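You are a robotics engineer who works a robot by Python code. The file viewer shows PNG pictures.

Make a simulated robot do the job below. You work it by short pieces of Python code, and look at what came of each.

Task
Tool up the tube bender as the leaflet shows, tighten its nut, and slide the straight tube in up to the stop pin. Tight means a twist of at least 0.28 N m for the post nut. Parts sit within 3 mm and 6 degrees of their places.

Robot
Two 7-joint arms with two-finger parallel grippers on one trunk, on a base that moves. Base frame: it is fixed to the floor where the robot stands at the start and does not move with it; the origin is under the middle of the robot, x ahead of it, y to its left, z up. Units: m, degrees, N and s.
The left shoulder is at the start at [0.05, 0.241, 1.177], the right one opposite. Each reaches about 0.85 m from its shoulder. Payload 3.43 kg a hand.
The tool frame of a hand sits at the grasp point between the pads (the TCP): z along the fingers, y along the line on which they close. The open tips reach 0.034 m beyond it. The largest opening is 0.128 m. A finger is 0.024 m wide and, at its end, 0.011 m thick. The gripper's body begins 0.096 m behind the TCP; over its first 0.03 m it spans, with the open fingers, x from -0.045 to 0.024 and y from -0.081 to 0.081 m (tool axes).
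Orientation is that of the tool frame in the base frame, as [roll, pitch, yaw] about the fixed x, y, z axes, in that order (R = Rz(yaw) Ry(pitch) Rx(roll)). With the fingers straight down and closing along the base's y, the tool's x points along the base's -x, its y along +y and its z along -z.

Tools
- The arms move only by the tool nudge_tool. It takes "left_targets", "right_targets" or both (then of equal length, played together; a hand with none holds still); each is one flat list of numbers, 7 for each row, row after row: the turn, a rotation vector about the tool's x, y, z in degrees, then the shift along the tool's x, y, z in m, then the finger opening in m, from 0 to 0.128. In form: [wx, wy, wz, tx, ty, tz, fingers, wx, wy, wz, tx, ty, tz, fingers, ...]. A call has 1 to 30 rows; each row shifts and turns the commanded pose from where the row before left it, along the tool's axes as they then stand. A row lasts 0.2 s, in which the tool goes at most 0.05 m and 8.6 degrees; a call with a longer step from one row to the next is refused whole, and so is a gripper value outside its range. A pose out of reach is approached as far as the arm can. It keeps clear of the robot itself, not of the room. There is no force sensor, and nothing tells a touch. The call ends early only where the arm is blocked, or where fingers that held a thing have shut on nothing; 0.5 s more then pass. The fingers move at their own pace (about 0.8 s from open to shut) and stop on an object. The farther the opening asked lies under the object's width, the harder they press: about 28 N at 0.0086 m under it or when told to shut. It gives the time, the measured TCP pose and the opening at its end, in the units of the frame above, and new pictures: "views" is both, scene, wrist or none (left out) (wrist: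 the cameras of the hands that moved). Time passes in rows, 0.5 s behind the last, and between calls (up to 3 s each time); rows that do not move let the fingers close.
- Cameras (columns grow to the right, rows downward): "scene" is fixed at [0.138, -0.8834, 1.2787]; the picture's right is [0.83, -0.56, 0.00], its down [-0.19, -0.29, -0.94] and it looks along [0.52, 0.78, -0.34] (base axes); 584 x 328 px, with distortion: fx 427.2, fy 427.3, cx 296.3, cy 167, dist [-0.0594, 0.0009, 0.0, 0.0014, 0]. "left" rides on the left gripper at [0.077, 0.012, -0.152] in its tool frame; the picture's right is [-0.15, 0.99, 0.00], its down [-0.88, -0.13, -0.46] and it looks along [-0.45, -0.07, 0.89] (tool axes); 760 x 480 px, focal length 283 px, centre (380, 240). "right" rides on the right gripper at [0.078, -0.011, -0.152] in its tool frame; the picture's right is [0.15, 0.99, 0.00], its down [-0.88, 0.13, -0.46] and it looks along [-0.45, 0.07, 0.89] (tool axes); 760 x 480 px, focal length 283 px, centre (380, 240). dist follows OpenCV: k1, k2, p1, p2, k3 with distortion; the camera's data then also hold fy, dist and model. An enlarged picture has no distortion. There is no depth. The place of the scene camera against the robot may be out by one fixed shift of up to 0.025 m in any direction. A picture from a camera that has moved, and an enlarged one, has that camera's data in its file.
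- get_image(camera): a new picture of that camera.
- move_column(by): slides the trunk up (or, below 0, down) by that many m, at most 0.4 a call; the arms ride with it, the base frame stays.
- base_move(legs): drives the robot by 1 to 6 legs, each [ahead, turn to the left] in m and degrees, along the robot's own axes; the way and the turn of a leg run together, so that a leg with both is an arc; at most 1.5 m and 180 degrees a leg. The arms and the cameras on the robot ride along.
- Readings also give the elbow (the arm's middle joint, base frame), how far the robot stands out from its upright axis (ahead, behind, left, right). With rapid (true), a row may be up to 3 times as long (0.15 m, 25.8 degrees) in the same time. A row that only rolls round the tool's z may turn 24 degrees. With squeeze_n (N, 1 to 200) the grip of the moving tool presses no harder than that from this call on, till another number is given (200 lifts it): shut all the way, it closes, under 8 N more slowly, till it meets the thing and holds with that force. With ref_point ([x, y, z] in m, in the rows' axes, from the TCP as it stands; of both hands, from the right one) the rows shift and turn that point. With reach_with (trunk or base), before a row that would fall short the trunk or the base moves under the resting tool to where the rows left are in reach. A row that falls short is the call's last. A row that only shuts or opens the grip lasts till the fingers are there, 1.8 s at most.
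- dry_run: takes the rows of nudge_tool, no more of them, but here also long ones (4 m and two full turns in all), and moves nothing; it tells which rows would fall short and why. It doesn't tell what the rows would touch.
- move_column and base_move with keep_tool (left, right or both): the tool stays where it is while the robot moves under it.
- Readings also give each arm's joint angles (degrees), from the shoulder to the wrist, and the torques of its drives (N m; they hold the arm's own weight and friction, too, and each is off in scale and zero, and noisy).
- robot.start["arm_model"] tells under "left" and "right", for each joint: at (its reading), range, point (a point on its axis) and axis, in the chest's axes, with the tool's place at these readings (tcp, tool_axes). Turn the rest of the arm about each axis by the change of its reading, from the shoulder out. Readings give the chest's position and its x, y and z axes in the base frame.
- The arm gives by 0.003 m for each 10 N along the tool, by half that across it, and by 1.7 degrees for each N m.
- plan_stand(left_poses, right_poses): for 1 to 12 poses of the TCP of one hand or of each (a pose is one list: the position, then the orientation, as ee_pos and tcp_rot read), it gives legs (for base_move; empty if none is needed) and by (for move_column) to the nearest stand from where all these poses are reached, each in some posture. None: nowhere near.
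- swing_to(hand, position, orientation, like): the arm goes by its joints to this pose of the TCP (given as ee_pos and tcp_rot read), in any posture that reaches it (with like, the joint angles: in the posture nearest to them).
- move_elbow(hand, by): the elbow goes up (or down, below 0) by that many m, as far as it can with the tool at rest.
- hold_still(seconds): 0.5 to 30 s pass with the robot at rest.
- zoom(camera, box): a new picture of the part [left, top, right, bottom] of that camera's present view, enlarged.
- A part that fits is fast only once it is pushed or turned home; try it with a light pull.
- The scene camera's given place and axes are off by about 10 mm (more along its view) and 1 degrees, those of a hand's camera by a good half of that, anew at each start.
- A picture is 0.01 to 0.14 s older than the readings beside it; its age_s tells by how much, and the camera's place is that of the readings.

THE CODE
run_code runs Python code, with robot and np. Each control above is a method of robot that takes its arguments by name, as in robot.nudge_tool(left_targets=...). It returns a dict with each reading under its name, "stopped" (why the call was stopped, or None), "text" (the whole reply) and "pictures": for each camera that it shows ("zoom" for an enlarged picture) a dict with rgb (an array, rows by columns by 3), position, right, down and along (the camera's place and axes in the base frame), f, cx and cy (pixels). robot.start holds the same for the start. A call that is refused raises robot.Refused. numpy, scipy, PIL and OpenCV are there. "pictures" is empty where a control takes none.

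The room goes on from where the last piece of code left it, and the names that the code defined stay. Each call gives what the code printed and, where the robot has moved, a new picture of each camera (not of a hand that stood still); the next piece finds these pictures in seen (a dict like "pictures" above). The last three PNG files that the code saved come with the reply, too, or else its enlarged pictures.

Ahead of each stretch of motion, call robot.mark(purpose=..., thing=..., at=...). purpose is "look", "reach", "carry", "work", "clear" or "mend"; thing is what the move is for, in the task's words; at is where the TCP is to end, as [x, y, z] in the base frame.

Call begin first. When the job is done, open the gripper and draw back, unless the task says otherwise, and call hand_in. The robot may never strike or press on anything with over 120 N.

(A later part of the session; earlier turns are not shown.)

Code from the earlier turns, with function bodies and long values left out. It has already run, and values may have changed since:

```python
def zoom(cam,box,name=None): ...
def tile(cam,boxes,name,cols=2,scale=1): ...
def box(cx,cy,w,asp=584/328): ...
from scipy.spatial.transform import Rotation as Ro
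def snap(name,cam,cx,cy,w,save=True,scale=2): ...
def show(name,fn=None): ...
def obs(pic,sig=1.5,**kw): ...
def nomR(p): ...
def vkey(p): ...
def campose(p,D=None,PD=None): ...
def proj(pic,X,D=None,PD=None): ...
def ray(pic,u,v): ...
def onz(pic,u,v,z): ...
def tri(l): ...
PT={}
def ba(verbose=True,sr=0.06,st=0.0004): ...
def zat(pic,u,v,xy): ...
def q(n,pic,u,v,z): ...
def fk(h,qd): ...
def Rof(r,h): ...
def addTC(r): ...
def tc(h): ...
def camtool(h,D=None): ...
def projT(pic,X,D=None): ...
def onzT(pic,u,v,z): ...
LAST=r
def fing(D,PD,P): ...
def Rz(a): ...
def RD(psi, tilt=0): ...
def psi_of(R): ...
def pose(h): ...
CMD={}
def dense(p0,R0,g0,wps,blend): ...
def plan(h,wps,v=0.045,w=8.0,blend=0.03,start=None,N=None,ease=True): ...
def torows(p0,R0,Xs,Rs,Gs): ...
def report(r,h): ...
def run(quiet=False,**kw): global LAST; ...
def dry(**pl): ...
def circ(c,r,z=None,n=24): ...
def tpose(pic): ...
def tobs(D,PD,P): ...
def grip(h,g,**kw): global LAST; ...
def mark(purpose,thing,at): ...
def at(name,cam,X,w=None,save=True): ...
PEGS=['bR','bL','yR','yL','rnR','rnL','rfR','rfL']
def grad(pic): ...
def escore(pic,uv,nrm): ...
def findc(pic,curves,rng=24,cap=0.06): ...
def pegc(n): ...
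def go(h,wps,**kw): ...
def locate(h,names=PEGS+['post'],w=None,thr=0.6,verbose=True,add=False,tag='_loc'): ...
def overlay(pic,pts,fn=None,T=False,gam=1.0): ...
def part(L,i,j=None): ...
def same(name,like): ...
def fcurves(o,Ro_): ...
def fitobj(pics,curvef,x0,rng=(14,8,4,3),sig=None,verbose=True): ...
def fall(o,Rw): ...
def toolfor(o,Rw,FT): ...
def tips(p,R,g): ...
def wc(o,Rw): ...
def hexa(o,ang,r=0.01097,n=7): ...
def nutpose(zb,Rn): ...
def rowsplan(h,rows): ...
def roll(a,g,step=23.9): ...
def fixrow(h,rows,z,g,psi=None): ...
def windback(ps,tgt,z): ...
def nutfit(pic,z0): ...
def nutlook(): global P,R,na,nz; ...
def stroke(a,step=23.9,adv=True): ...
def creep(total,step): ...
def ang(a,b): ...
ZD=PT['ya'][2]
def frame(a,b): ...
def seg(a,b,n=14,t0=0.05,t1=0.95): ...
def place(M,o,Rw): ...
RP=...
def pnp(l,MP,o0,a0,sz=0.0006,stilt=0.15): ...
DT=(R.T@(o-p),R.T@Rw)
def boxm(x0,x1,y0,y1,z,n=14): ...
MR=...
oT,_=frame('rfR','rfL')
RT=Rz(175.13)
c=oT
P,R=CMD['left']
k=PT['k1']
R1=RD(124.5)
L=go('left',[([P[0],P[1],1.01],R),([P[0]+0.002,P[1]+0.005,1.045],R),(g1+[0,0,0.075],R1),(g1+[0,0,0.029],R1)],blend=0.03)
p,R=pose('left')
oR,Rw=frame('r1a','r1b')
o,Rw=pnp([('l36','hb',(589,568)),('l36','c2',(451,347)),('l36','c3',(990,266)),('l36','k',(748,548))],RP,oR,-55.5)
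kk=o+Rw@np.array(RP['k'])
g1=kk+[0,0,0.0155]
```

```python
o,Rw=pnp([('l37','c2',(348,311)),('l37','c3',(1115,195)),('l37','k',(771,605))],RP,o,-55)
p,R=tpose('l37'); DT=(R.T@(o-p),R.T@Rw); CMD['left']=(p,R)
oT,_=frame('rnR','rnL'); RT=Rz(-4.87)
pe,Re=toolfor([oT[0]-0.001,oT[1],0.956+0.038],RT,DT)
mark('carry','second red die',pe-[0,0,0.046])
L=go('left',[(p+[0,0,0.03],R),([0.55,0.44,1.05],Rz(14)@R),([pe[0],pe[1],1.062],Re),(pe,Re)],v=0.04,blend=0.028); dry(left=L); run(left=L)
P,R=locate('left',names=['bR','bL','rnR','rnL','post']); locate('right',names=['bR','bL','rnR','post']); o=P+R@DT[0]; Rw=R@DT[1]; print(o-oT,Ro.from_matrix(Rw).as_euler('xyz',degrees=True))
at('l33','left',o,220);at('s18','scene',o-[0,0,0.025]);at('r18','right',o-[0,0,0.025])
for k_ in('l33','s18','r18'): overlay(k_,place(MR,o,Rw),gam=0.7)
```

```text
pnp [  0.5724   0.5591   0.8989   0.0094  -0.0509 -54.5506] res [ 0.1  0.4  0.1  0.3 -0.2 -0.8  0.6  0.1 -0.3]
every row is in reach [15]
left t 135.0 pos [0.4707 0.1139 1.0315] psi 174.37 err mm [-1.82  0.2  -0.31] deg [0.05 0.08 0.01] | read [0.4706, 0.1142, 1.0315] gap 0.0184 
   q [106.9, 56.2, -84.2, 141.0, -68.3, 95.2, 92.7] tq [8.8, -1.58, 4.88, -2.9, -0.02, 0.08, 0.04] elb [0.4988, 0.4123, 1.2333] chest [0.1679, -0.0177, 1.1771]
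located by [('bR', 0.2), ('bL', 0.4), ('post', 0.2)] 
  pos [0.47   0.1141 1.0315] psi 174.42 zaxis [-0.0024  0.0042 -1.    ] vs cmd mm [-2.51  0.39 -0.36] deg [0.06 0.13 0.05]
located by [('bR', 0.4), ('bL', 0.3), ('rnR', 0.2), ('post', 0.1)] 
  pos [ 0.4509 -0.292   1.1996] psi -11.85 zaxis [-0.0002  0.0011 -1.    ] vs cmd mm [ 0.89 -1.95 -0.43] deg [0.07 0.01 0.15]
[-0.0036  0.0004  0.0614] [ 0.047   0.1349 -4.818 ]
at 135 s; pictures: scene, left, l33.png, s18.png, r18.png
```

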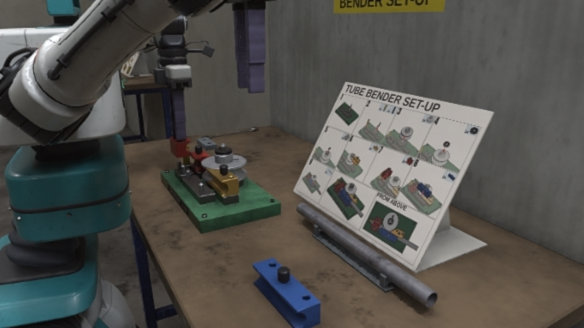

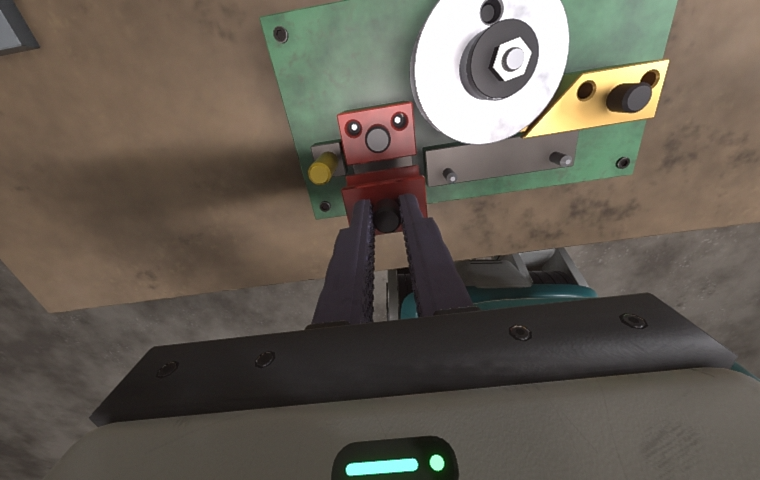

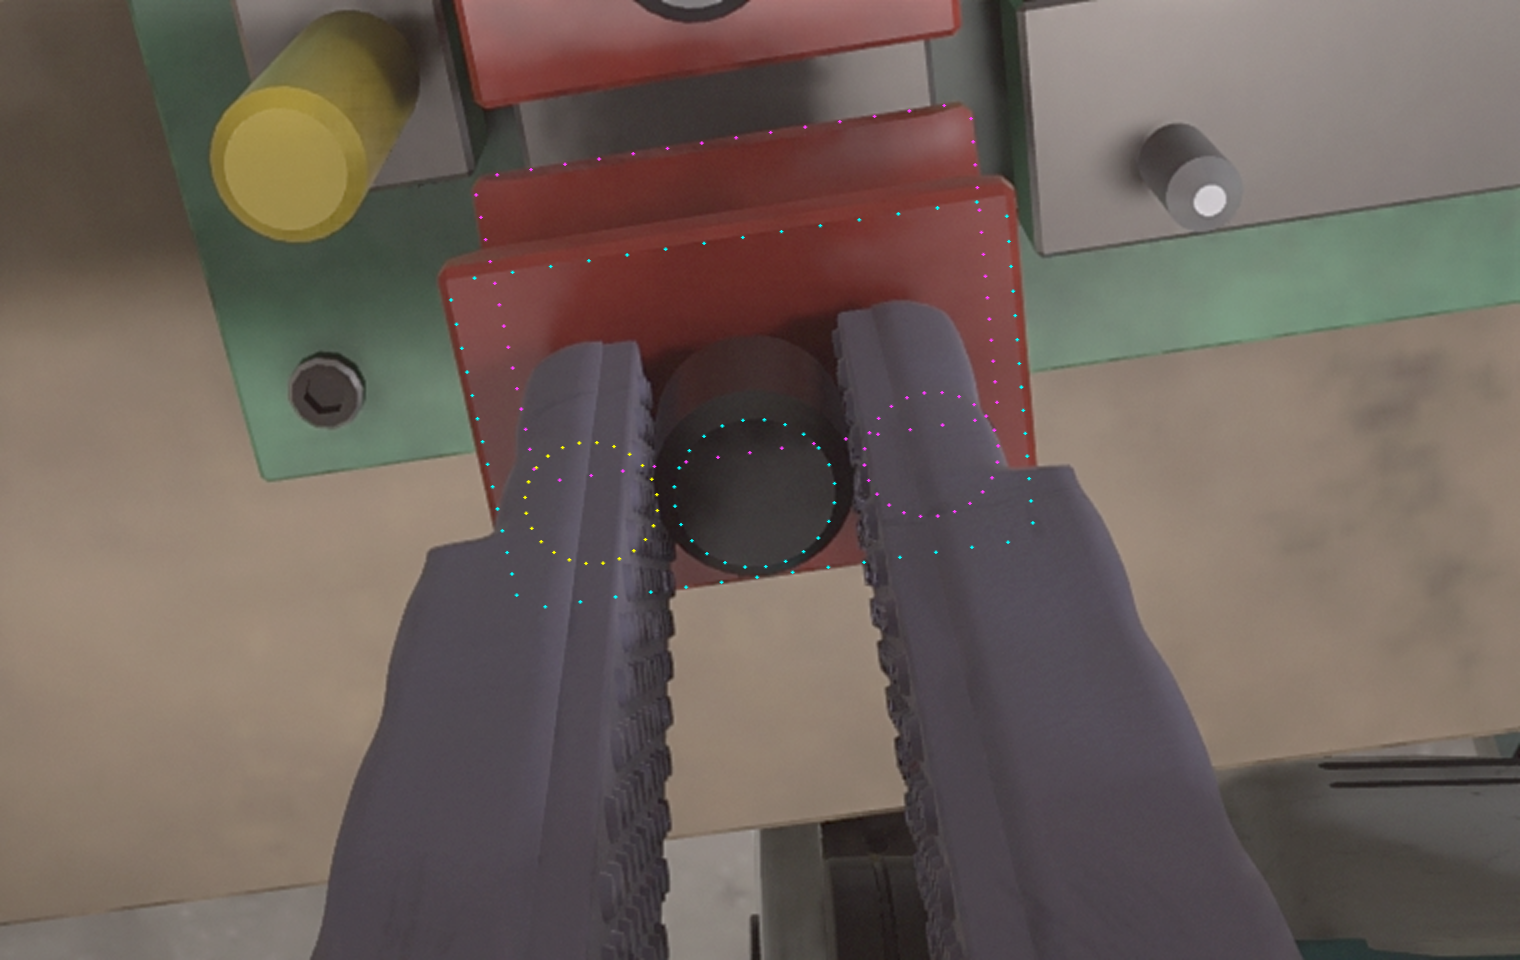

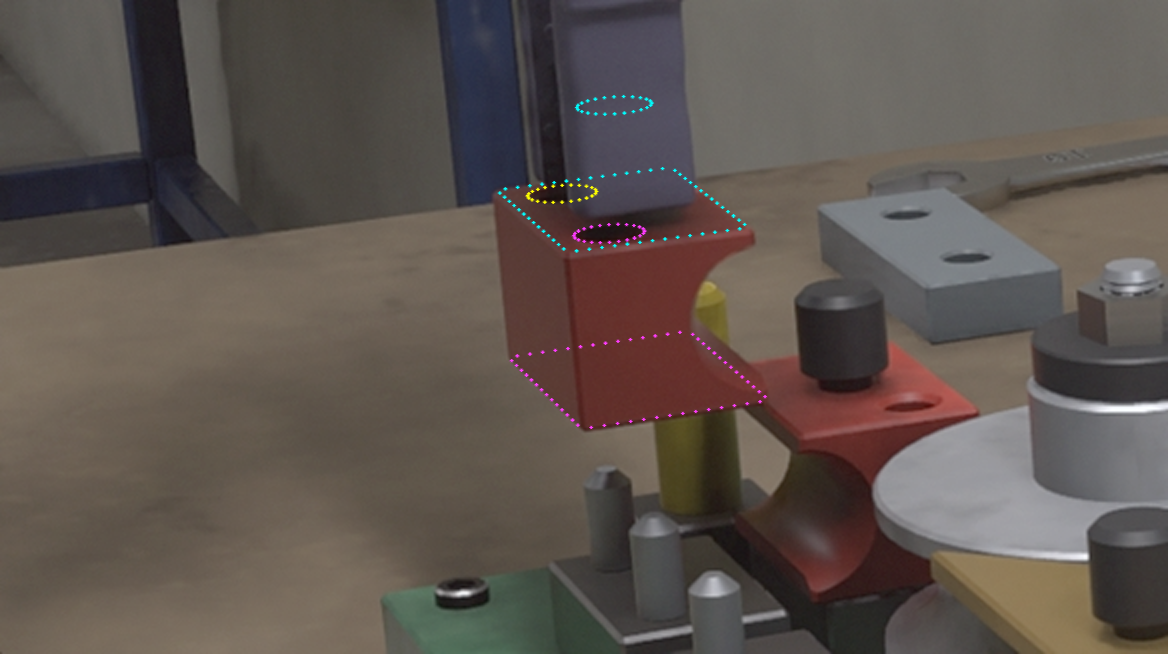

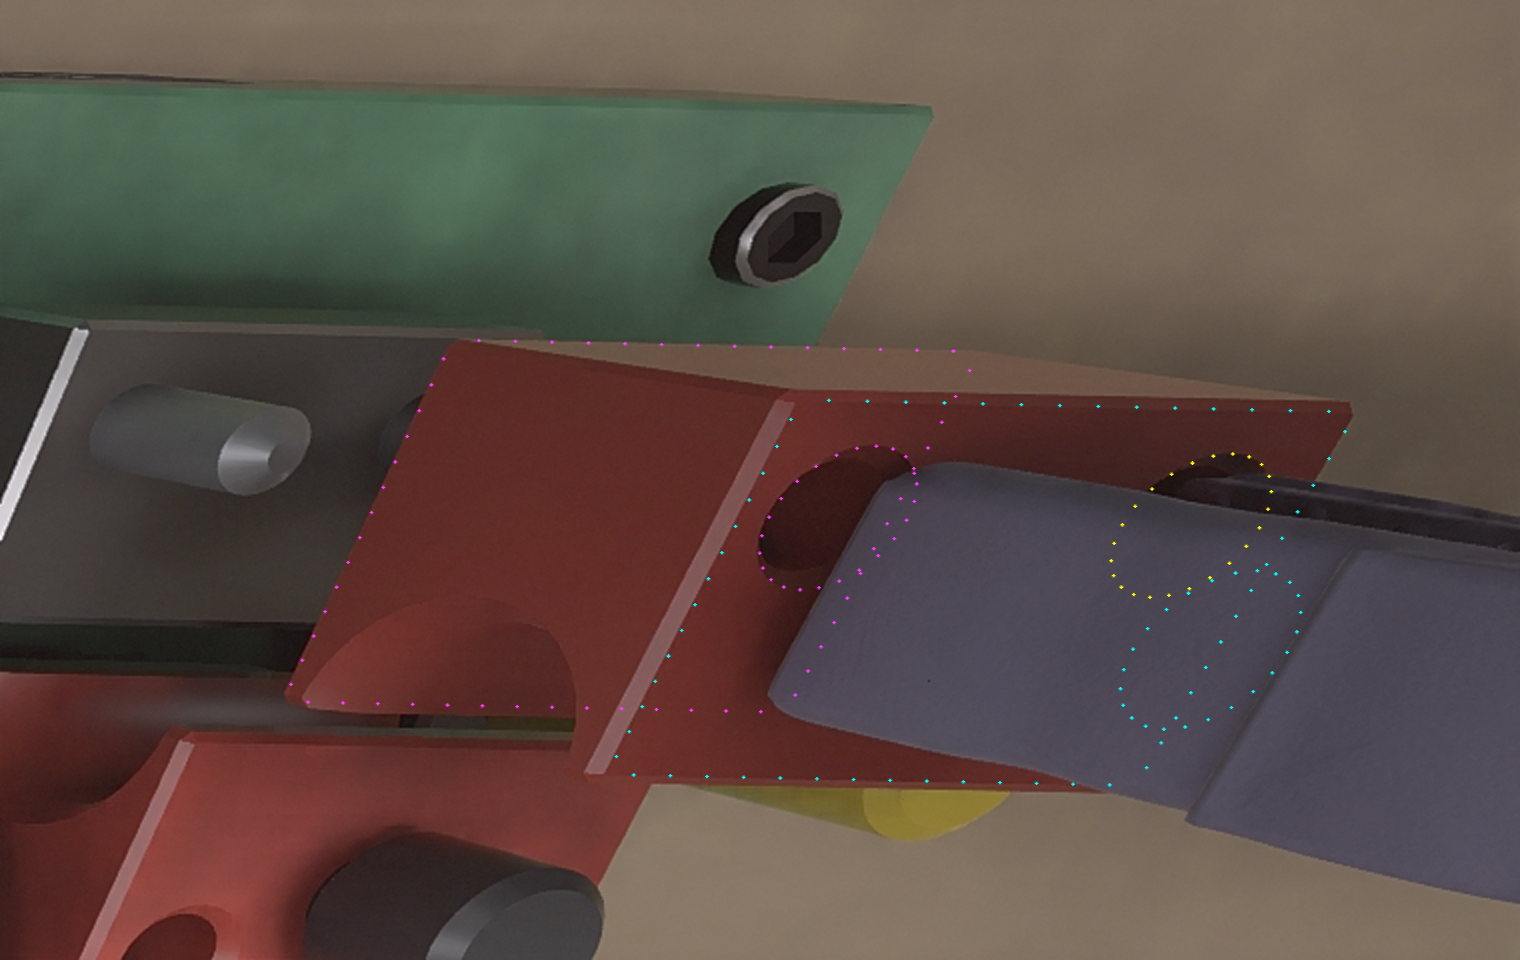

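```python
CMD['left']=(P,R); c=oT
run(left=go('left',[toolfor([c[0]-0.0016,c[1],0.985],RT,DT),toolfor([c[0]-0.0002,c[1],0.976],RT,DT),toolfor([c[0]-0.0002,c[1],0.9468],RT,DT)],v=0.008,blend=0.002))
P,R=locate('left',names=['bR','bL','post']); o=P+R@DT[0]; Rw=R@DT[1]; print(o,o-oT,Ro.from_matrix(Rw).as_euler('xyz',degrees=True))
at('s18','scene',o-[0,0,0.015]); overlay('s18',place(MR,np.array([oT[0],oT[1],0.9482]),RT),gam=0.7);
print(LAST['text'])
```

```text
left t 136.7 pos [0.4742 0.1143 0.9861] psi 174.33 err mm [0.83 0.59 1.44] deg [ 0.1   0.18 -0.03] | read [0.4729, 0.1148, 0.9845] gap 0.0184 
   q [101.6, 56.9, -90.1, 143.0, -78.3, 91.0, 92.5] tq [7.66, -0.51, 4.41, -1.52, -0.22, -0.16, -0.05] elb [0.4977, 0.4129, 1.2139] chest [0.1678, -0.0178, 1.1769]
located by [('bR', 0.4), ('bL', 0.3), ('post', 0.2)] 
  pos [0.4735 0.1137 0.9862] psi 174.36 zaxis [-0.0031  0.0048 -1.    ] vs cmd mm [ 0.19 -0.01  1.63] deg [ 0.1   0.17 -0.01]
[0.467  0.1144 0.9485] [-0.0001  0.0001  0.0162] [ 0.0807  0.1741 -4.8772]
time_s: 136.7
left_ee_pos: [0.4729, 0.1148, 0.9845]
left_tcp_rot: [-179.7, 0.2, -5.6]
left_finger_gap: 0.0184
left_joint angles: [101.6, 56.9, -90.1, 143.0, -78.3, 91.0, 92.5]
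left_joint torques: [7.66, -0.51, 4.41, -1.52, -0.22, -0.16, -0.05]
left_elbow: [0.4977, 0.4129, 1.2139]
right_ee_pos: [0.4513, -0.291, 1.1992]
right_tcp_rot: [179.9, 0.1, 168.2]
right_finger_gap: 0.0451
right_joint angles: [132.3, 48.7, -89.8, 109.4, -51.5, 109.2, -112.7]
right_joint torques: [8.13, -2.23, 4.88, -3.98, -0.01, -0.01, 0.01]
right_elbow: [0.2804, -0.5149, 1.3254]
left joints allow a turn about the tool's z of: [260.0, -80.0]
trunk travel left (down, up): [-0.348, 0.053]
robot x, y, heading: [0.1713, -0.02, -12.3]
stands out: [0.379, 0.28, 0.548, 0.521]
chest position: [0.1678, -0.0178, 1.1769]
chest axes: [[0.9777, -0.2098, 0.0], [0.2098, 0.9777, -0.0001], [0.0, 0.0001, 1.0]]
at 137 s; pictures: scene, left, s18.png
```

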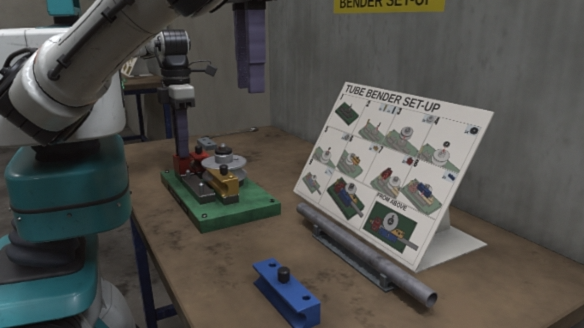

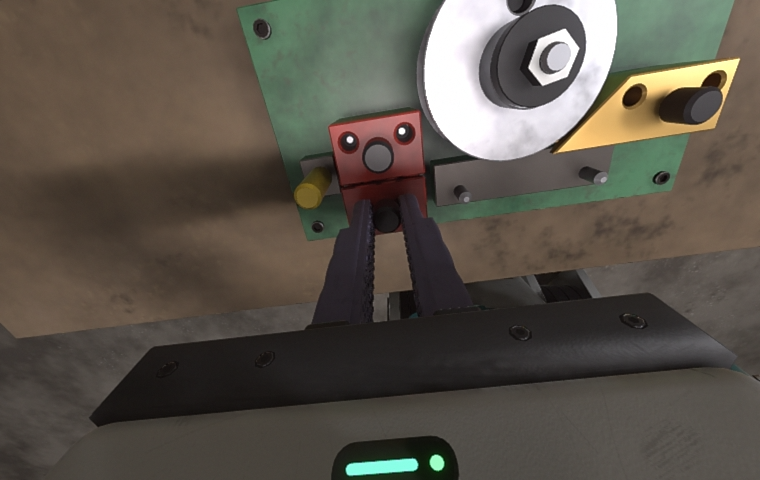

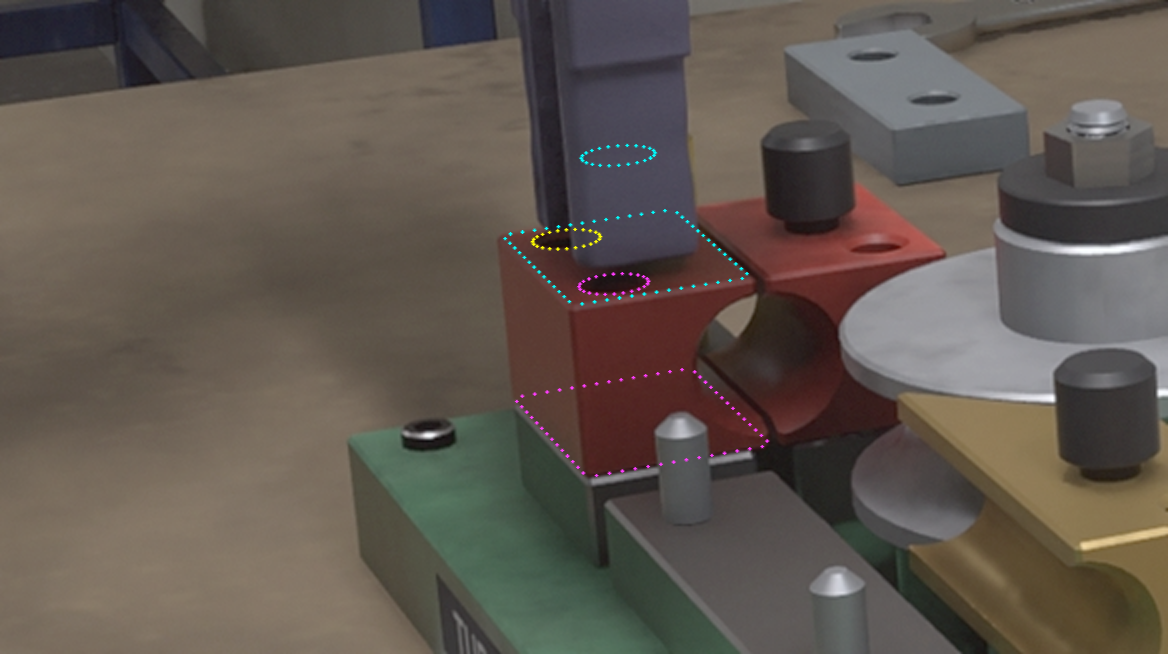

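```python
mark('clear','second red die',[0.53,0.26,1.12]); grip('left',0.035)
CMD['left']=locate('left',names=['bR','bL','post']); P,R=CMD['left']
CMD['right']=locate('right',names=['bR','bL','post'])
k=PT['kb']; RB=RD(-3.7); gB=np.array([k[0],k[1],ZD+0.0375])
mark('reach','blue die',gB)
Rr=go('right',[(gB+[0,0.005,0.08],RB,0.038),(gB+[0,0,0.029],RB,0.038)],blend=0.04)
L=go('left',[([P[0],P[1],1.04],R),([0.53,0.26,1.12],R)],blend=0.025,N=len(Rr['rows']))
dry(left=L,right=Rr); run(left=L,right=Rr)
at('r19','right',k-[0,0,0.02],300); p,R=pose('right')
oB,RwB=frame('ba_','bb'); print(RwB.T@(k-oB),[RwB.T@(onz('r10',*uv,ZD)-oB) for uv in [(161,290),(1262,290),(1280,597),(222,596)]])
overlay('r19',[circ(k,0.0075),circ(PT['ba_'],0.007),circ(PT['bb'],0.007)],gam=0.7);
at('s17','scene',k,130); overlay('s17',tips(p,R,LAST['right_finger_gap']));
```

```text
left t 137.5 pos [0.4741 0.1139 0.9852] psi 174.46 err mm [0.77 0.2  0.57] deg [0.01 0.08 0.09] | read [0.4734, 0.1145, 0.9858] gap 0.0347 
   q [101.5, 57.0, -90.2, 143.1, -78.6, 90.8, 92.5] tq [7.74, -1.26, 4.18, -1.37, 0.06, 0.1, 0.0] elb [0.5009, 0.4102, 1.2127] chest [0.1677, -0.0179, 1.1768]
located by [('bR', 0.1), ('bL', 0.4), ('post', 0.3)] 
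  pos [0.4736 0.1137 0.9853] psi 174.40 zaxis [-0.0009  0.0038 -1.    ] vs cmd mm [ 0.23 -0.04  0.65] deg [0.03 0.04 0.03]
located by [('bR', 0.4), ('bL', 0.0), ('post', 0.1)] 
  pos [ 0.4507 -0.2923  1.1993] psi -11.86 zaxis [-0.0003  0.0014 -1.    ] vs cmd mm [ 0.74 -2.26 -0.72] deg [0.08 0.02 0.14]
every row is in reach [8, 8]
left t 139.6 pos [0.5321 0.2583 1.1196] psi 174.19 err mm [ 2.12 -1.74 -0.38] deg [-0.44  0.1  -0.2 ] | read [0.5312, 0.2577, 1.1191] gap 0.0347 
   q [122.6, 79.4, -86.5, 123.8, -63.1, 115.1, 57.1] tq [5.54, -5.64, 4.49, -2.57, -0.04, -0.01, -0.02] elb [0.3949, 0.4868, 1.2164] chest [0.1678, -0.0179, 1.1767]
right t 139.6 pos [ 0.4233 -0.4176  0.9635] psi -3.60 err mm [-1.8   1.18 -1.3 ] deg [0.06 0.05 0.1 ] | read [0.4246, -0.4169, 0.9644] gap 0.039 
   q [107.6, 80.9, -103.7, 128.5, -85.4, 91.1, -141.3] tq [6.39, -1.29, 6.13, -0.67, -0.01, 0.15, 0.07] elb [0.1672, -0.5745, 1.1911] chest [0.1678, -0.0179, 1.1767]
[-0.008  -0.0001  0.0217] [array([-0.0259, -0.0686,  0.    ]), array([-0.0259,  0.069 ,  0.    ]), array([0.0112, 0.069 , 0.    ]), array([ 0.0111, -0.0687,  0.    ])]
at 140 s; pictures: scene, right, left, r19.png, s17.png
```

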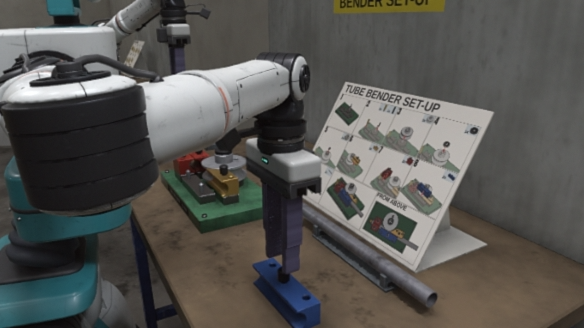

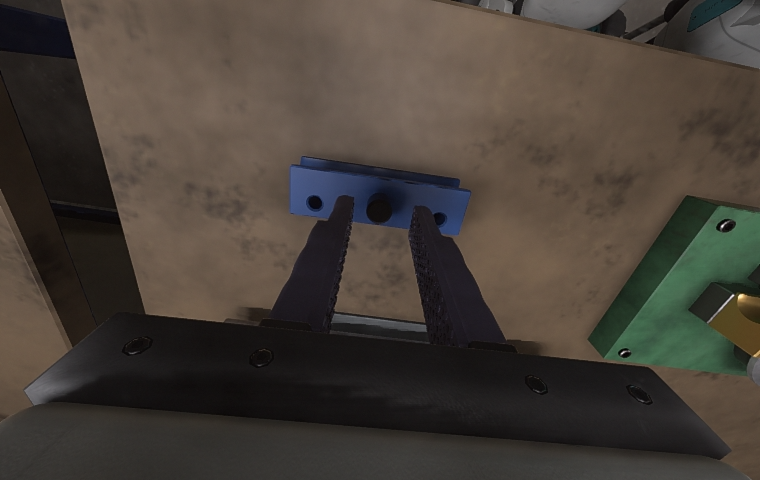

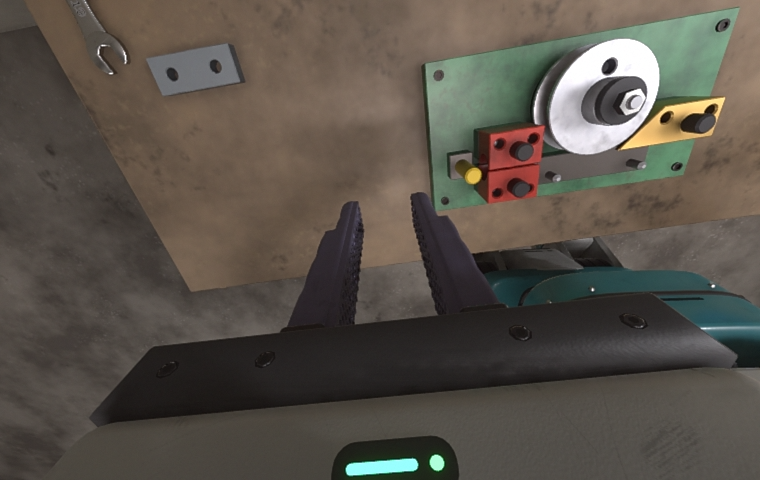

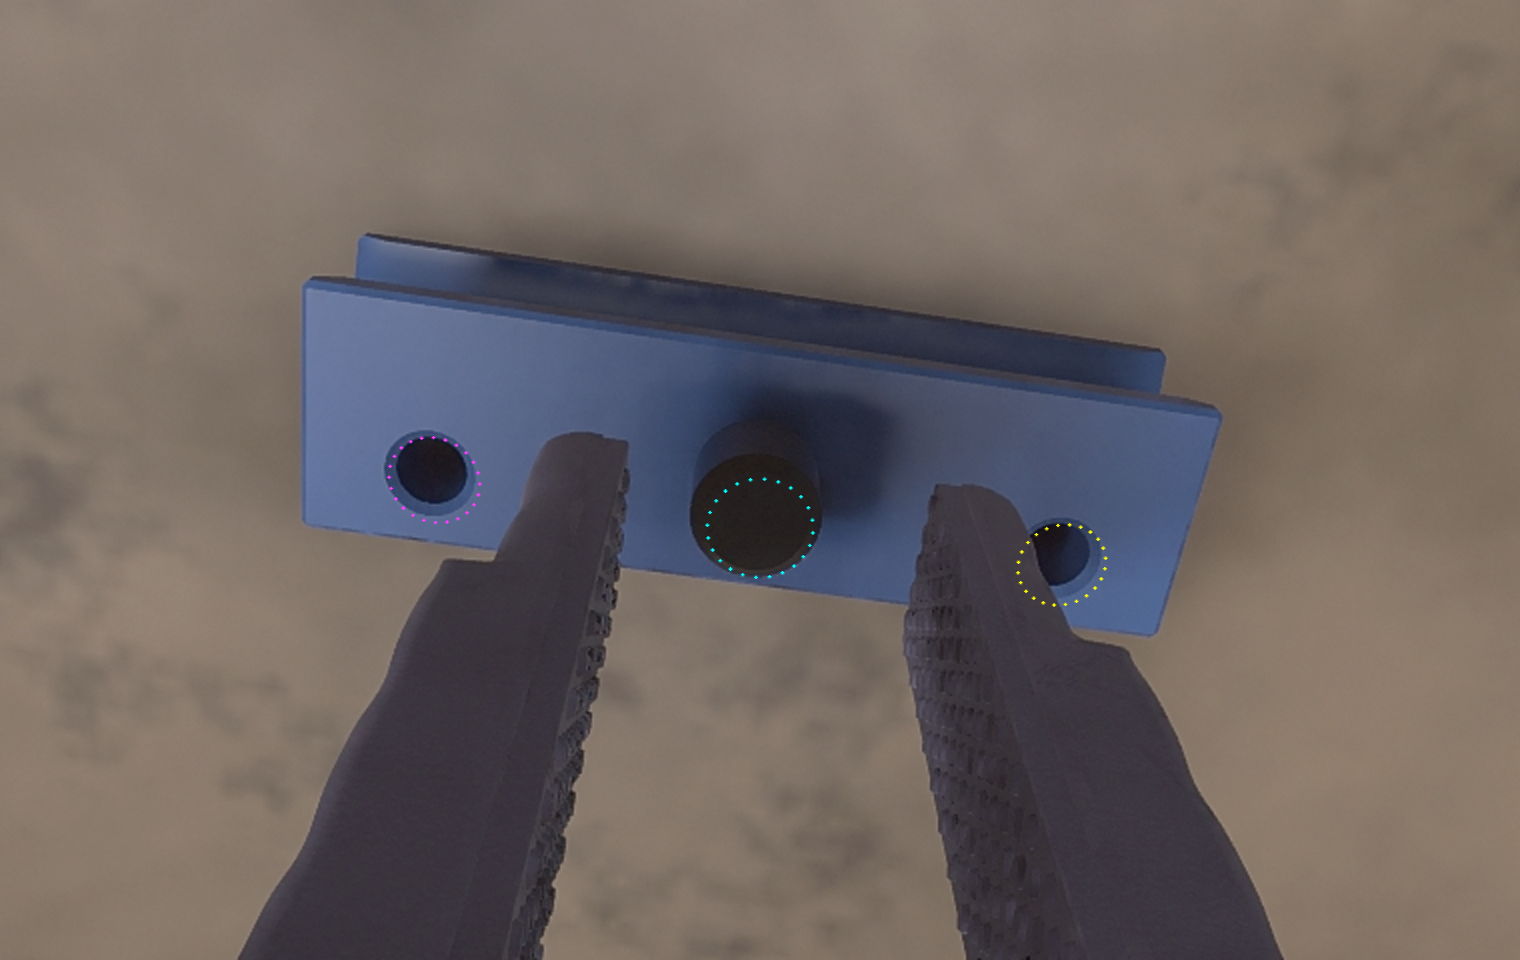

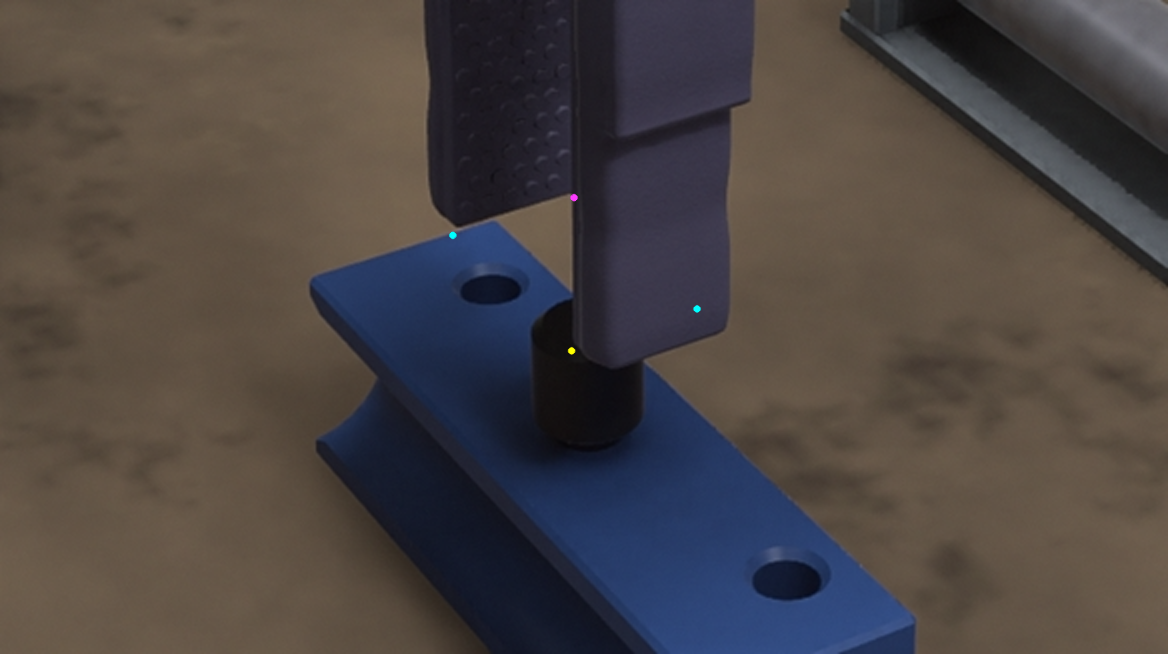

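```python
BP={'ha':[0,-0.05,0],'hb':[0,0.05,0],'k':[-0.008,0,0.022],'c0':[-0.0259,-0.0688,0],'c1':[-0.0259,0.0688,0],'c2':[0.0112,0.0688,0],'c3':[0.0112,-0.0688,0]}
MB=[circ(BP['k'],0.0075),circ(BP['ha'],0.007),circ(BP['hb'],0.007),boxm(-0.0259,0.0112,-0.0688,0.0688,0,24),boxm(-0.027,0.012,-0.07,0.07,-0.037,24)]
o,Rw=pnp([('r19','ha',(430,473)),('r19','c0',(308,288)),('r19','c1',(1217,418)),('r19','c2',(1152,633)),('r19','c3',(308,522))],BP,oB,-3.7,sz=0.0015)
kk=o+Rw@np.array(BP['k']); CMD['right']=(p,R); gB=kk+[0,0,0.0155]
run(right=go('right',[(gB,RB,0.033)],v=0.015)); grip('right',0.0)
at('r20','right',kk-[0,0,0.025],250); overlay('r20',[],gam=0.6);
```

```text
pnp [ 0.432  -0.42    0.8973 -0.0084 -0.0015 -3.6144] res [-0.  -0.7 -0.   0.4  0.1  0.   0.1  0.2 -0.2  0.2 -0.7 -0.1 -0. ]
right t 140.5 pos [ 0.4256 -0.4201  0.9365] psi -4.08 err mm [ 1.58 -0.62  1.69] deg [-0.2  -0.28 -0.38] | read [0.4254, -0.4198, 0.9351] gap 0.033 
   q [103.7, 81.2, -105.7, 128.5, -89.9, 87.0, -141.1] tq [6.14, -0.89, 5.78, -0.57, -0.09, 0.01, 0.02] elb [0.1672, -0.5762, 1.187] chest [0.1677, -0.0179, 1.1767]
right t 141.3 pos [ 0.4246 -0.4196  0.9367] psi -4.05 err mm [ 0.61 -0.13  1.96] deg [-0.03 -0.18 -0.35] | read [0.4261, -0.4191, 0.9372] gap 0.0188 
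   q [103.8, 81.3, -105.6, 128.6, -89.7, 87.0, -141.1] tq [6.15, -1.16, 6.12, -1.58, -0.5, 0.4, 0.01] elb [0.1683, -0.5764, 1.1887] chest [0.1677, -0.0177, 1.1767]
at 141 s; pictures: scene, right, r20.png
```

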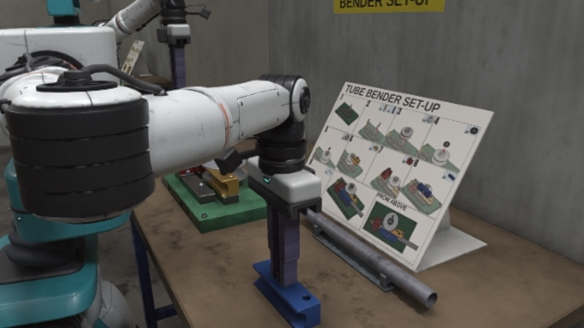

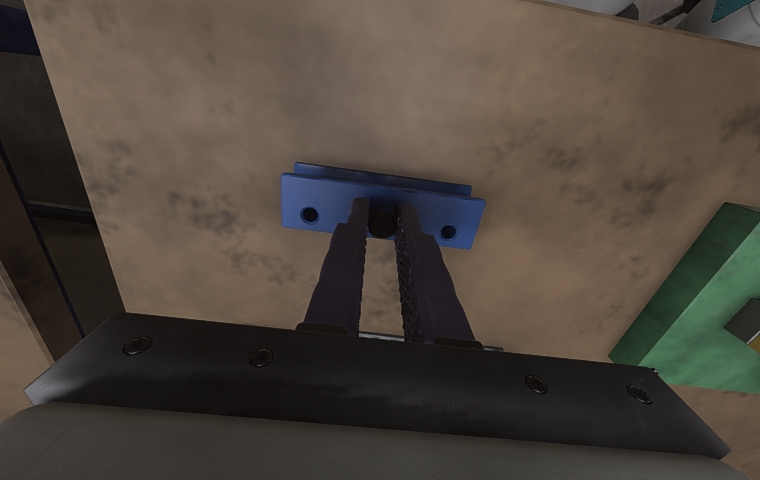

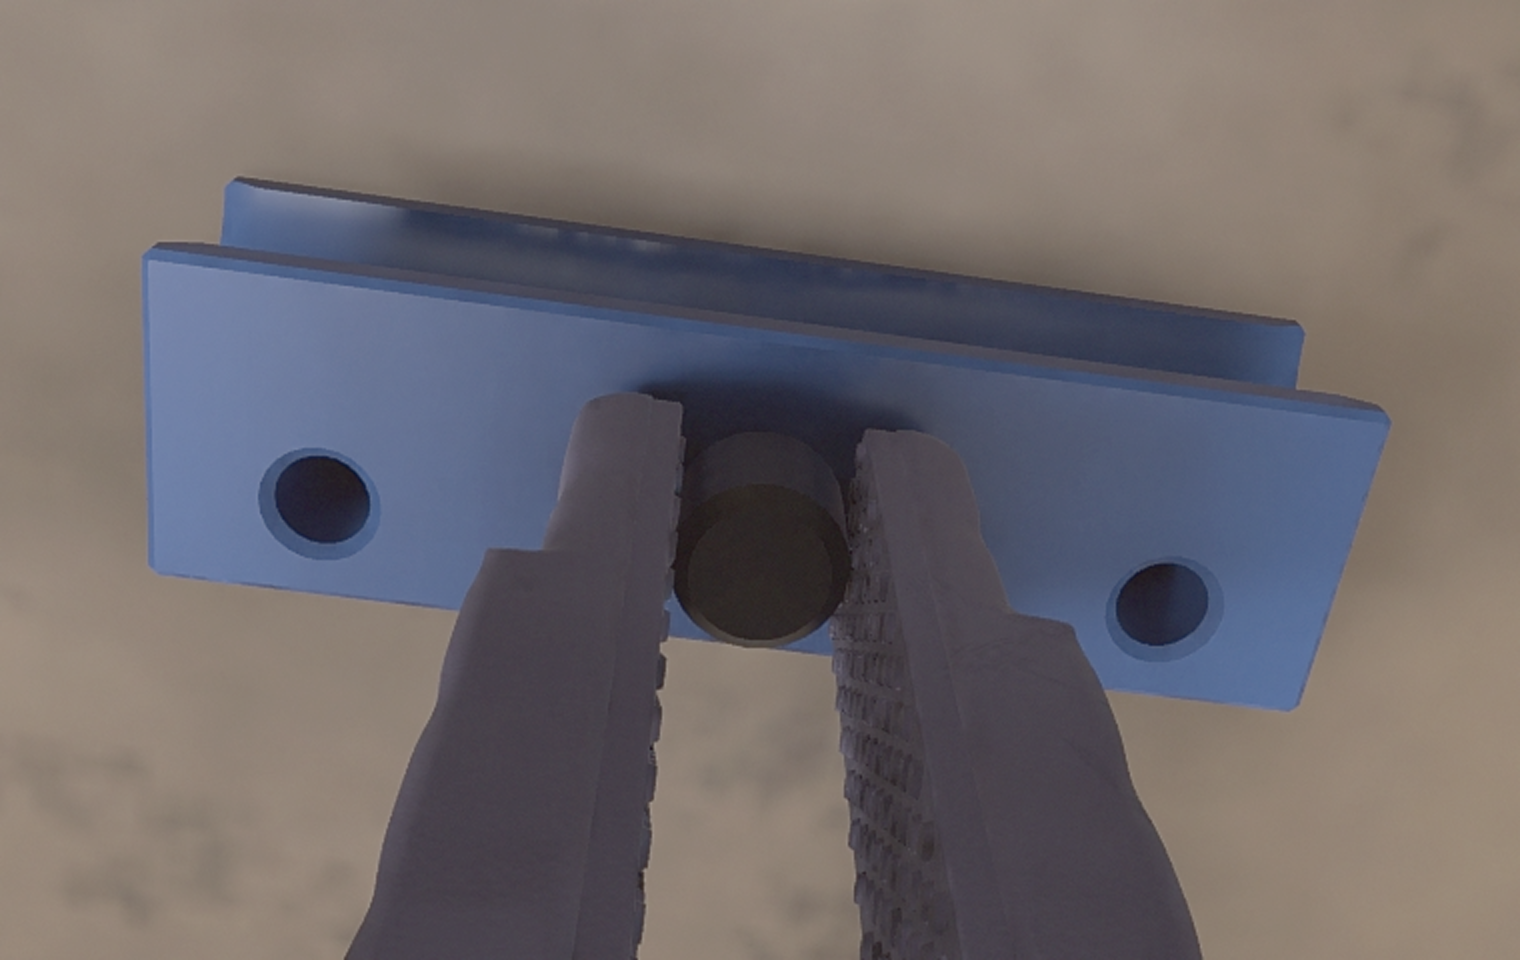

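```python
o,Rw=pnp([('r20','ha',(320,504)),('r20','hb',(1165,609.5)),('r20','c0',(149,260)),('r20','c1',(1385,424)),('r20','c2',(1293,708)),('r20','c3',(156,571)),('r20','k',(760,575))],BP,o,-3.7,sz=0.0015)
p,R=tpose('r20'); DT=(R.T@(o-p),R.T@Rw); CMD['right']=(p,R)
oT,_=frame('bR','bL'); RT=Rz(175.13); rot=-181.2
pe,Re=toolfor([oT[0]-0.0015,oT[1],0.957+0.038],RT,DT)
mark('carry','blue die',pe-[0,0,0.047])
L=go('right',[(p+[0,0,0.022],R),([0.435,-0.33,1.04],Rz(rot*0.33)@R),([0.452,-0.11,1.062],Rz(rot*0.92)@R),([pe[0],pe[1],1.06],Re),(pe,Re)],v=0.03,w=8.4,blend=0.025); dry(right=L)
run(right=part(L,0,2))
same('r21','r20'); p,R=tpose('r21'); b,sc=findc('r21',place(MB[1:3],p+R@DT[0],R@DT[1])); print(b,sc)
if np.linalg.norm(b)<6 and sc>0.4:
    run(right=part(L,2))
    P,R=locate('right',names=PEGS+['post']); locate('left',names=['bR','bL','post']); o=P+R@DT[0]; Rw=R@DT[1]; print(o-oT,Ro.from_matrix(Rw).as_euler('xyz',degrees=True))
    at('r22','right',o,400);at('s18','scene',o-[0,0,0.025]);at('l38','left',o-[0,0,0.025],200)
    for k_ in('r22','s18','l38'): overlay(k_,place(MB,o,Rw),gam=0.7)
```

```text
pnp [ 0.4322 -0.4202  0.898  -0.0042  0.     -3.5803] res [-0.4 -0.4  0.4 -0.6 -0.   0.5 -0.   0.2 -0.3  0.4  0.2 -0.   0.1 -0.2  0.5 -0.   0. ]
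every row is in reach [27]
right t 142.3 pos [ 0.4261 -0.4106  0.9662] psi -9.47 err mm [ 0.33 -0.68 -0.48] deg [-0.04  0.48  0.08] | read [0.4273, -0.411, 0.9669] gap 0.0188 
   q [106.5, 79.4, -102.0, 128.8, -85.0, 91.6, -133.6] tq [9.72, -1.59, 8.89, -1.46, -0.06, -0.03, -0.03] elb [0.1753, -0.5742, 1.1953] chest [0.169, -0.0192, 1.1772]
[0.   2.25] 0.7271113818207396
right t 148.0 pos [0.464  0.0049 1.0315] psi 174.76 err mm [ 0.26  1.88 -2.16] deg [-0.28  0.06  0.1 ] | read [0.4642, 0.0029, 1.0316] gap 0.0188 
   q [130.0, -4.3, -105.0, 102.8, -51.6, 67.9, 86.7] tq [11.77, 7.87, 7.81, -6.6, 0.05, 0.09, -0.05] elb [0.4106, -0.2711, 1.369] chest [0.1691, -0.018, 1.1758]
located by [('yL', 0.6), ('rfR', 0.7), ('post', 0.8)] 
  pos [0.4644 0.0027 1.0318] psi 174.80 zaxis [-0.0033 -0.0031 -1.    ] vs cmd mm [ 0.64 -0.29 -1.95] deg [-0.21  0.01  0.13]
located by [('post', 0.1)] 
  pos [0.5315 0.2583 1.1196] psi 174.20 zaxis [-0.0031 -0.0027 -1.    ] vs cmd mm [ 1.54 -1.74 -0.45] deg [-0.37  0.12 -0.19]
[-0.0009 -0.0005  0.0608] [  0.2112   0.0068 175.263 ]
at 148 s; pictures: scene, right, r22.png, s18.png, l38.png
```

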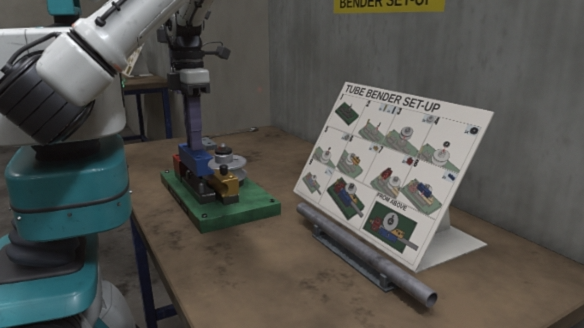

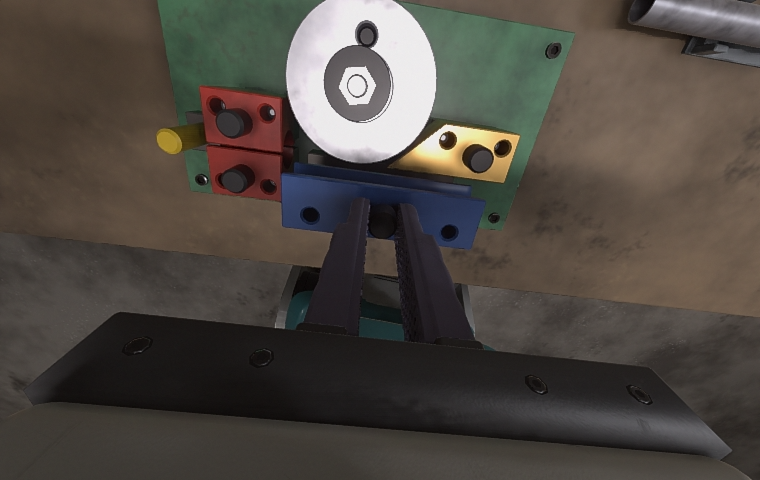

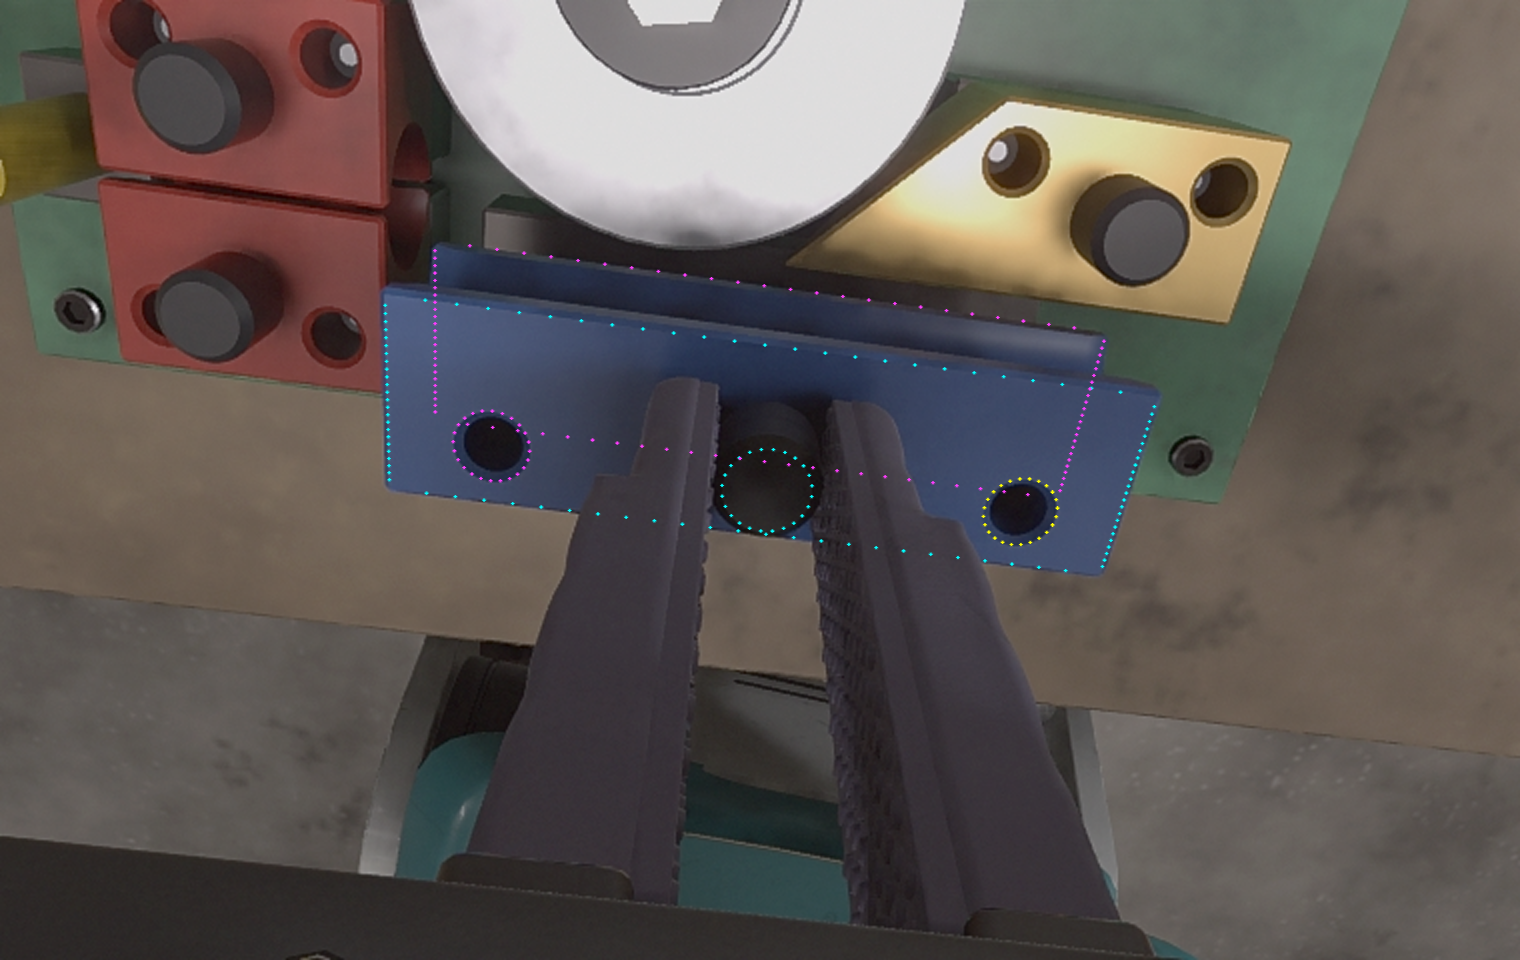

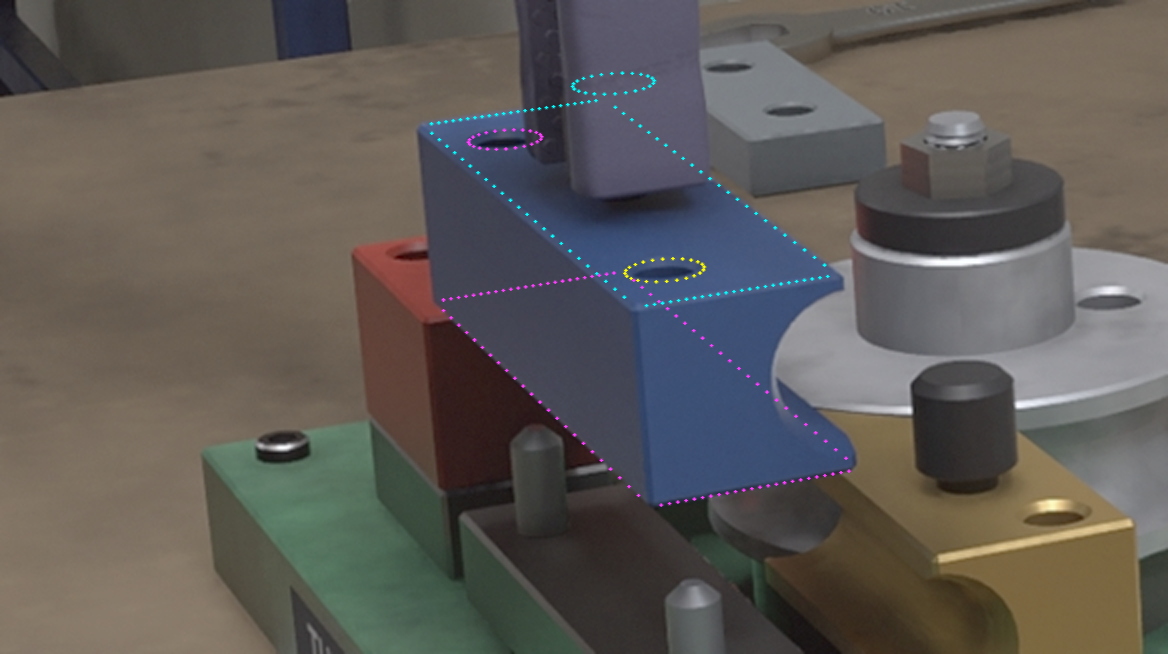

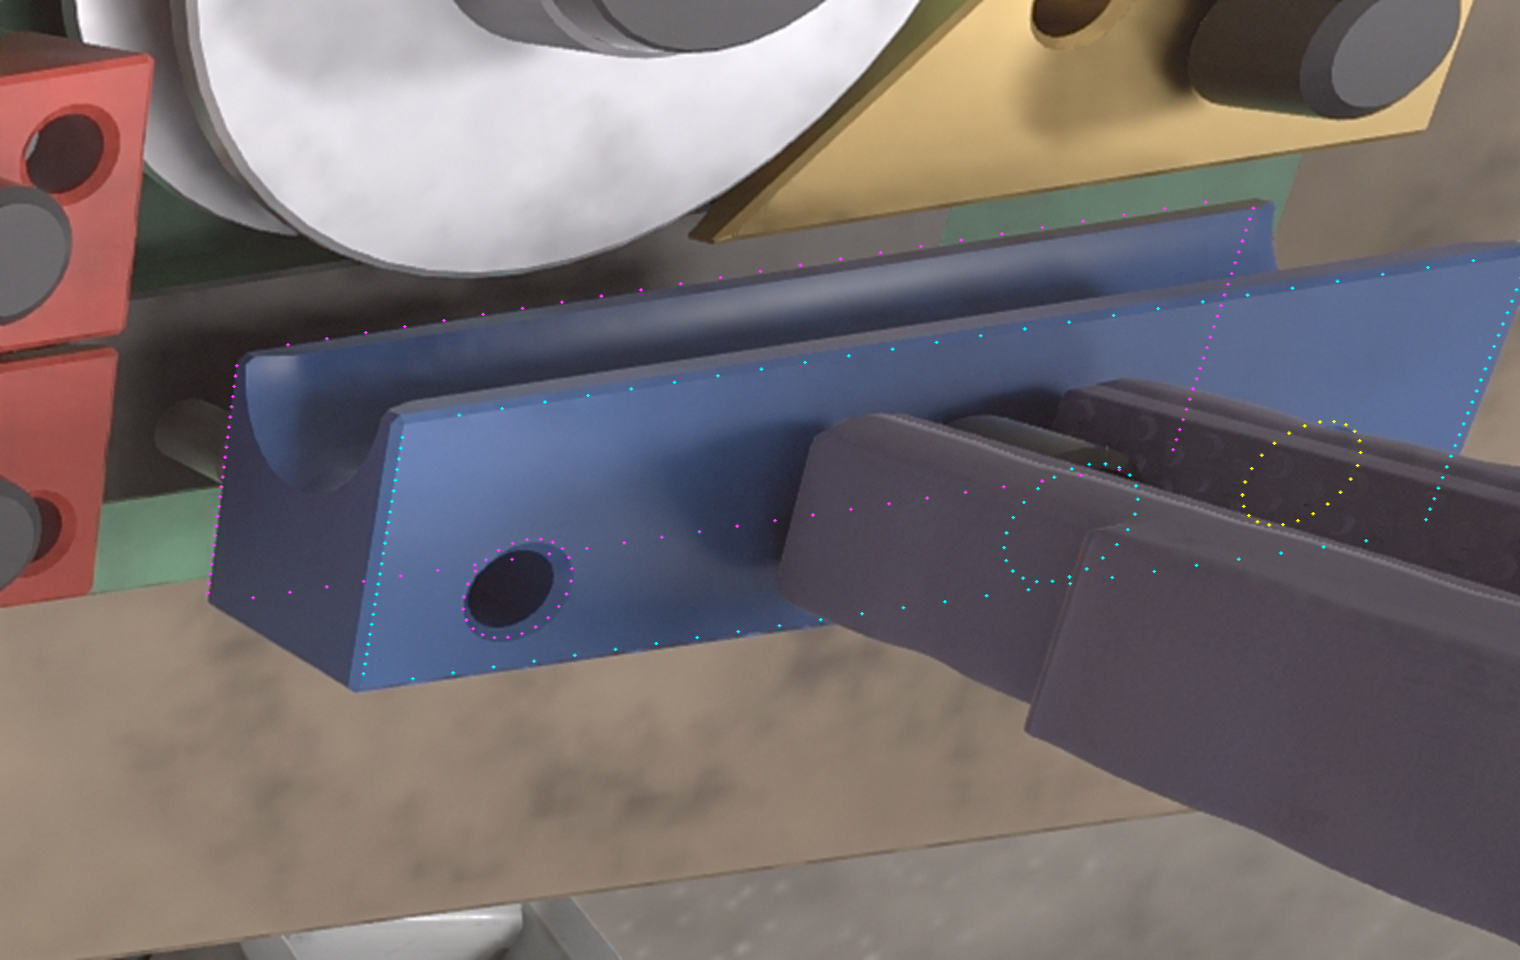

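```python
CMD['right']=(P,R); c=oT
run(right=go('right',[toolfor([c[0]-0.001,c[1],0.984],RT,DT),toolfor([c[0]-0.0002,c[1],0.976],RT,DT),toolfor([c[0]-0.0002,c[1],0.9468],RT,DT)],v=0.008,blend=0.002))
P,R=locate('right'); o=P+R@DT[0]; Rw=R@DT[1]; print(o,o-oT,Ro.from_matrix(Rw).as_euler('xyz',degrees=True))
at('s18','scene',o-[0,0,0.015]); overlay('s18',place(MB,np.array([oT[0],oT[1],0.9482]),RT),gam=0.7);
snap('s19','scene',430,295,97.4);snap('s20','scene',315,215,97.4)
```

```text
right t 149.8 pos [0.4644 0.0047 0.9867] psi 174.95 err mm [-0.64  1.63  1.14] deg [-0.16  0.15  0.29] | read [0.465, 0.0041, 0.9874] gap 0.0188 
   q [126.7, -6.8, -109.4, 104.5, -55.9, 62.0, 89.0] tq [12.0, 6.45, 7.5, -5.08, 0.0, -0.03, 0.03] elb [0.4222, -0.2614, 1.3551] chest [0.169, -0.018, 1.1759]
located by [('yL', 0.2), ('post', 0.1)] 
  pos [0.4653 0.0033 0.9861] psi 174.96 zaxis [-0.0049 -0.0025 -1.    ] vs cmd mm [0.24 0.31 0.6 ] deg [-0.18  0.11  0.29]
[0.4577 0.0039 0.9474] [-0.      0.0002  0.0152] [  0.1845  -0.0905 175.4228]
at 150 s; pictures: scene, right, s18.png, s19.png, s20.png
```

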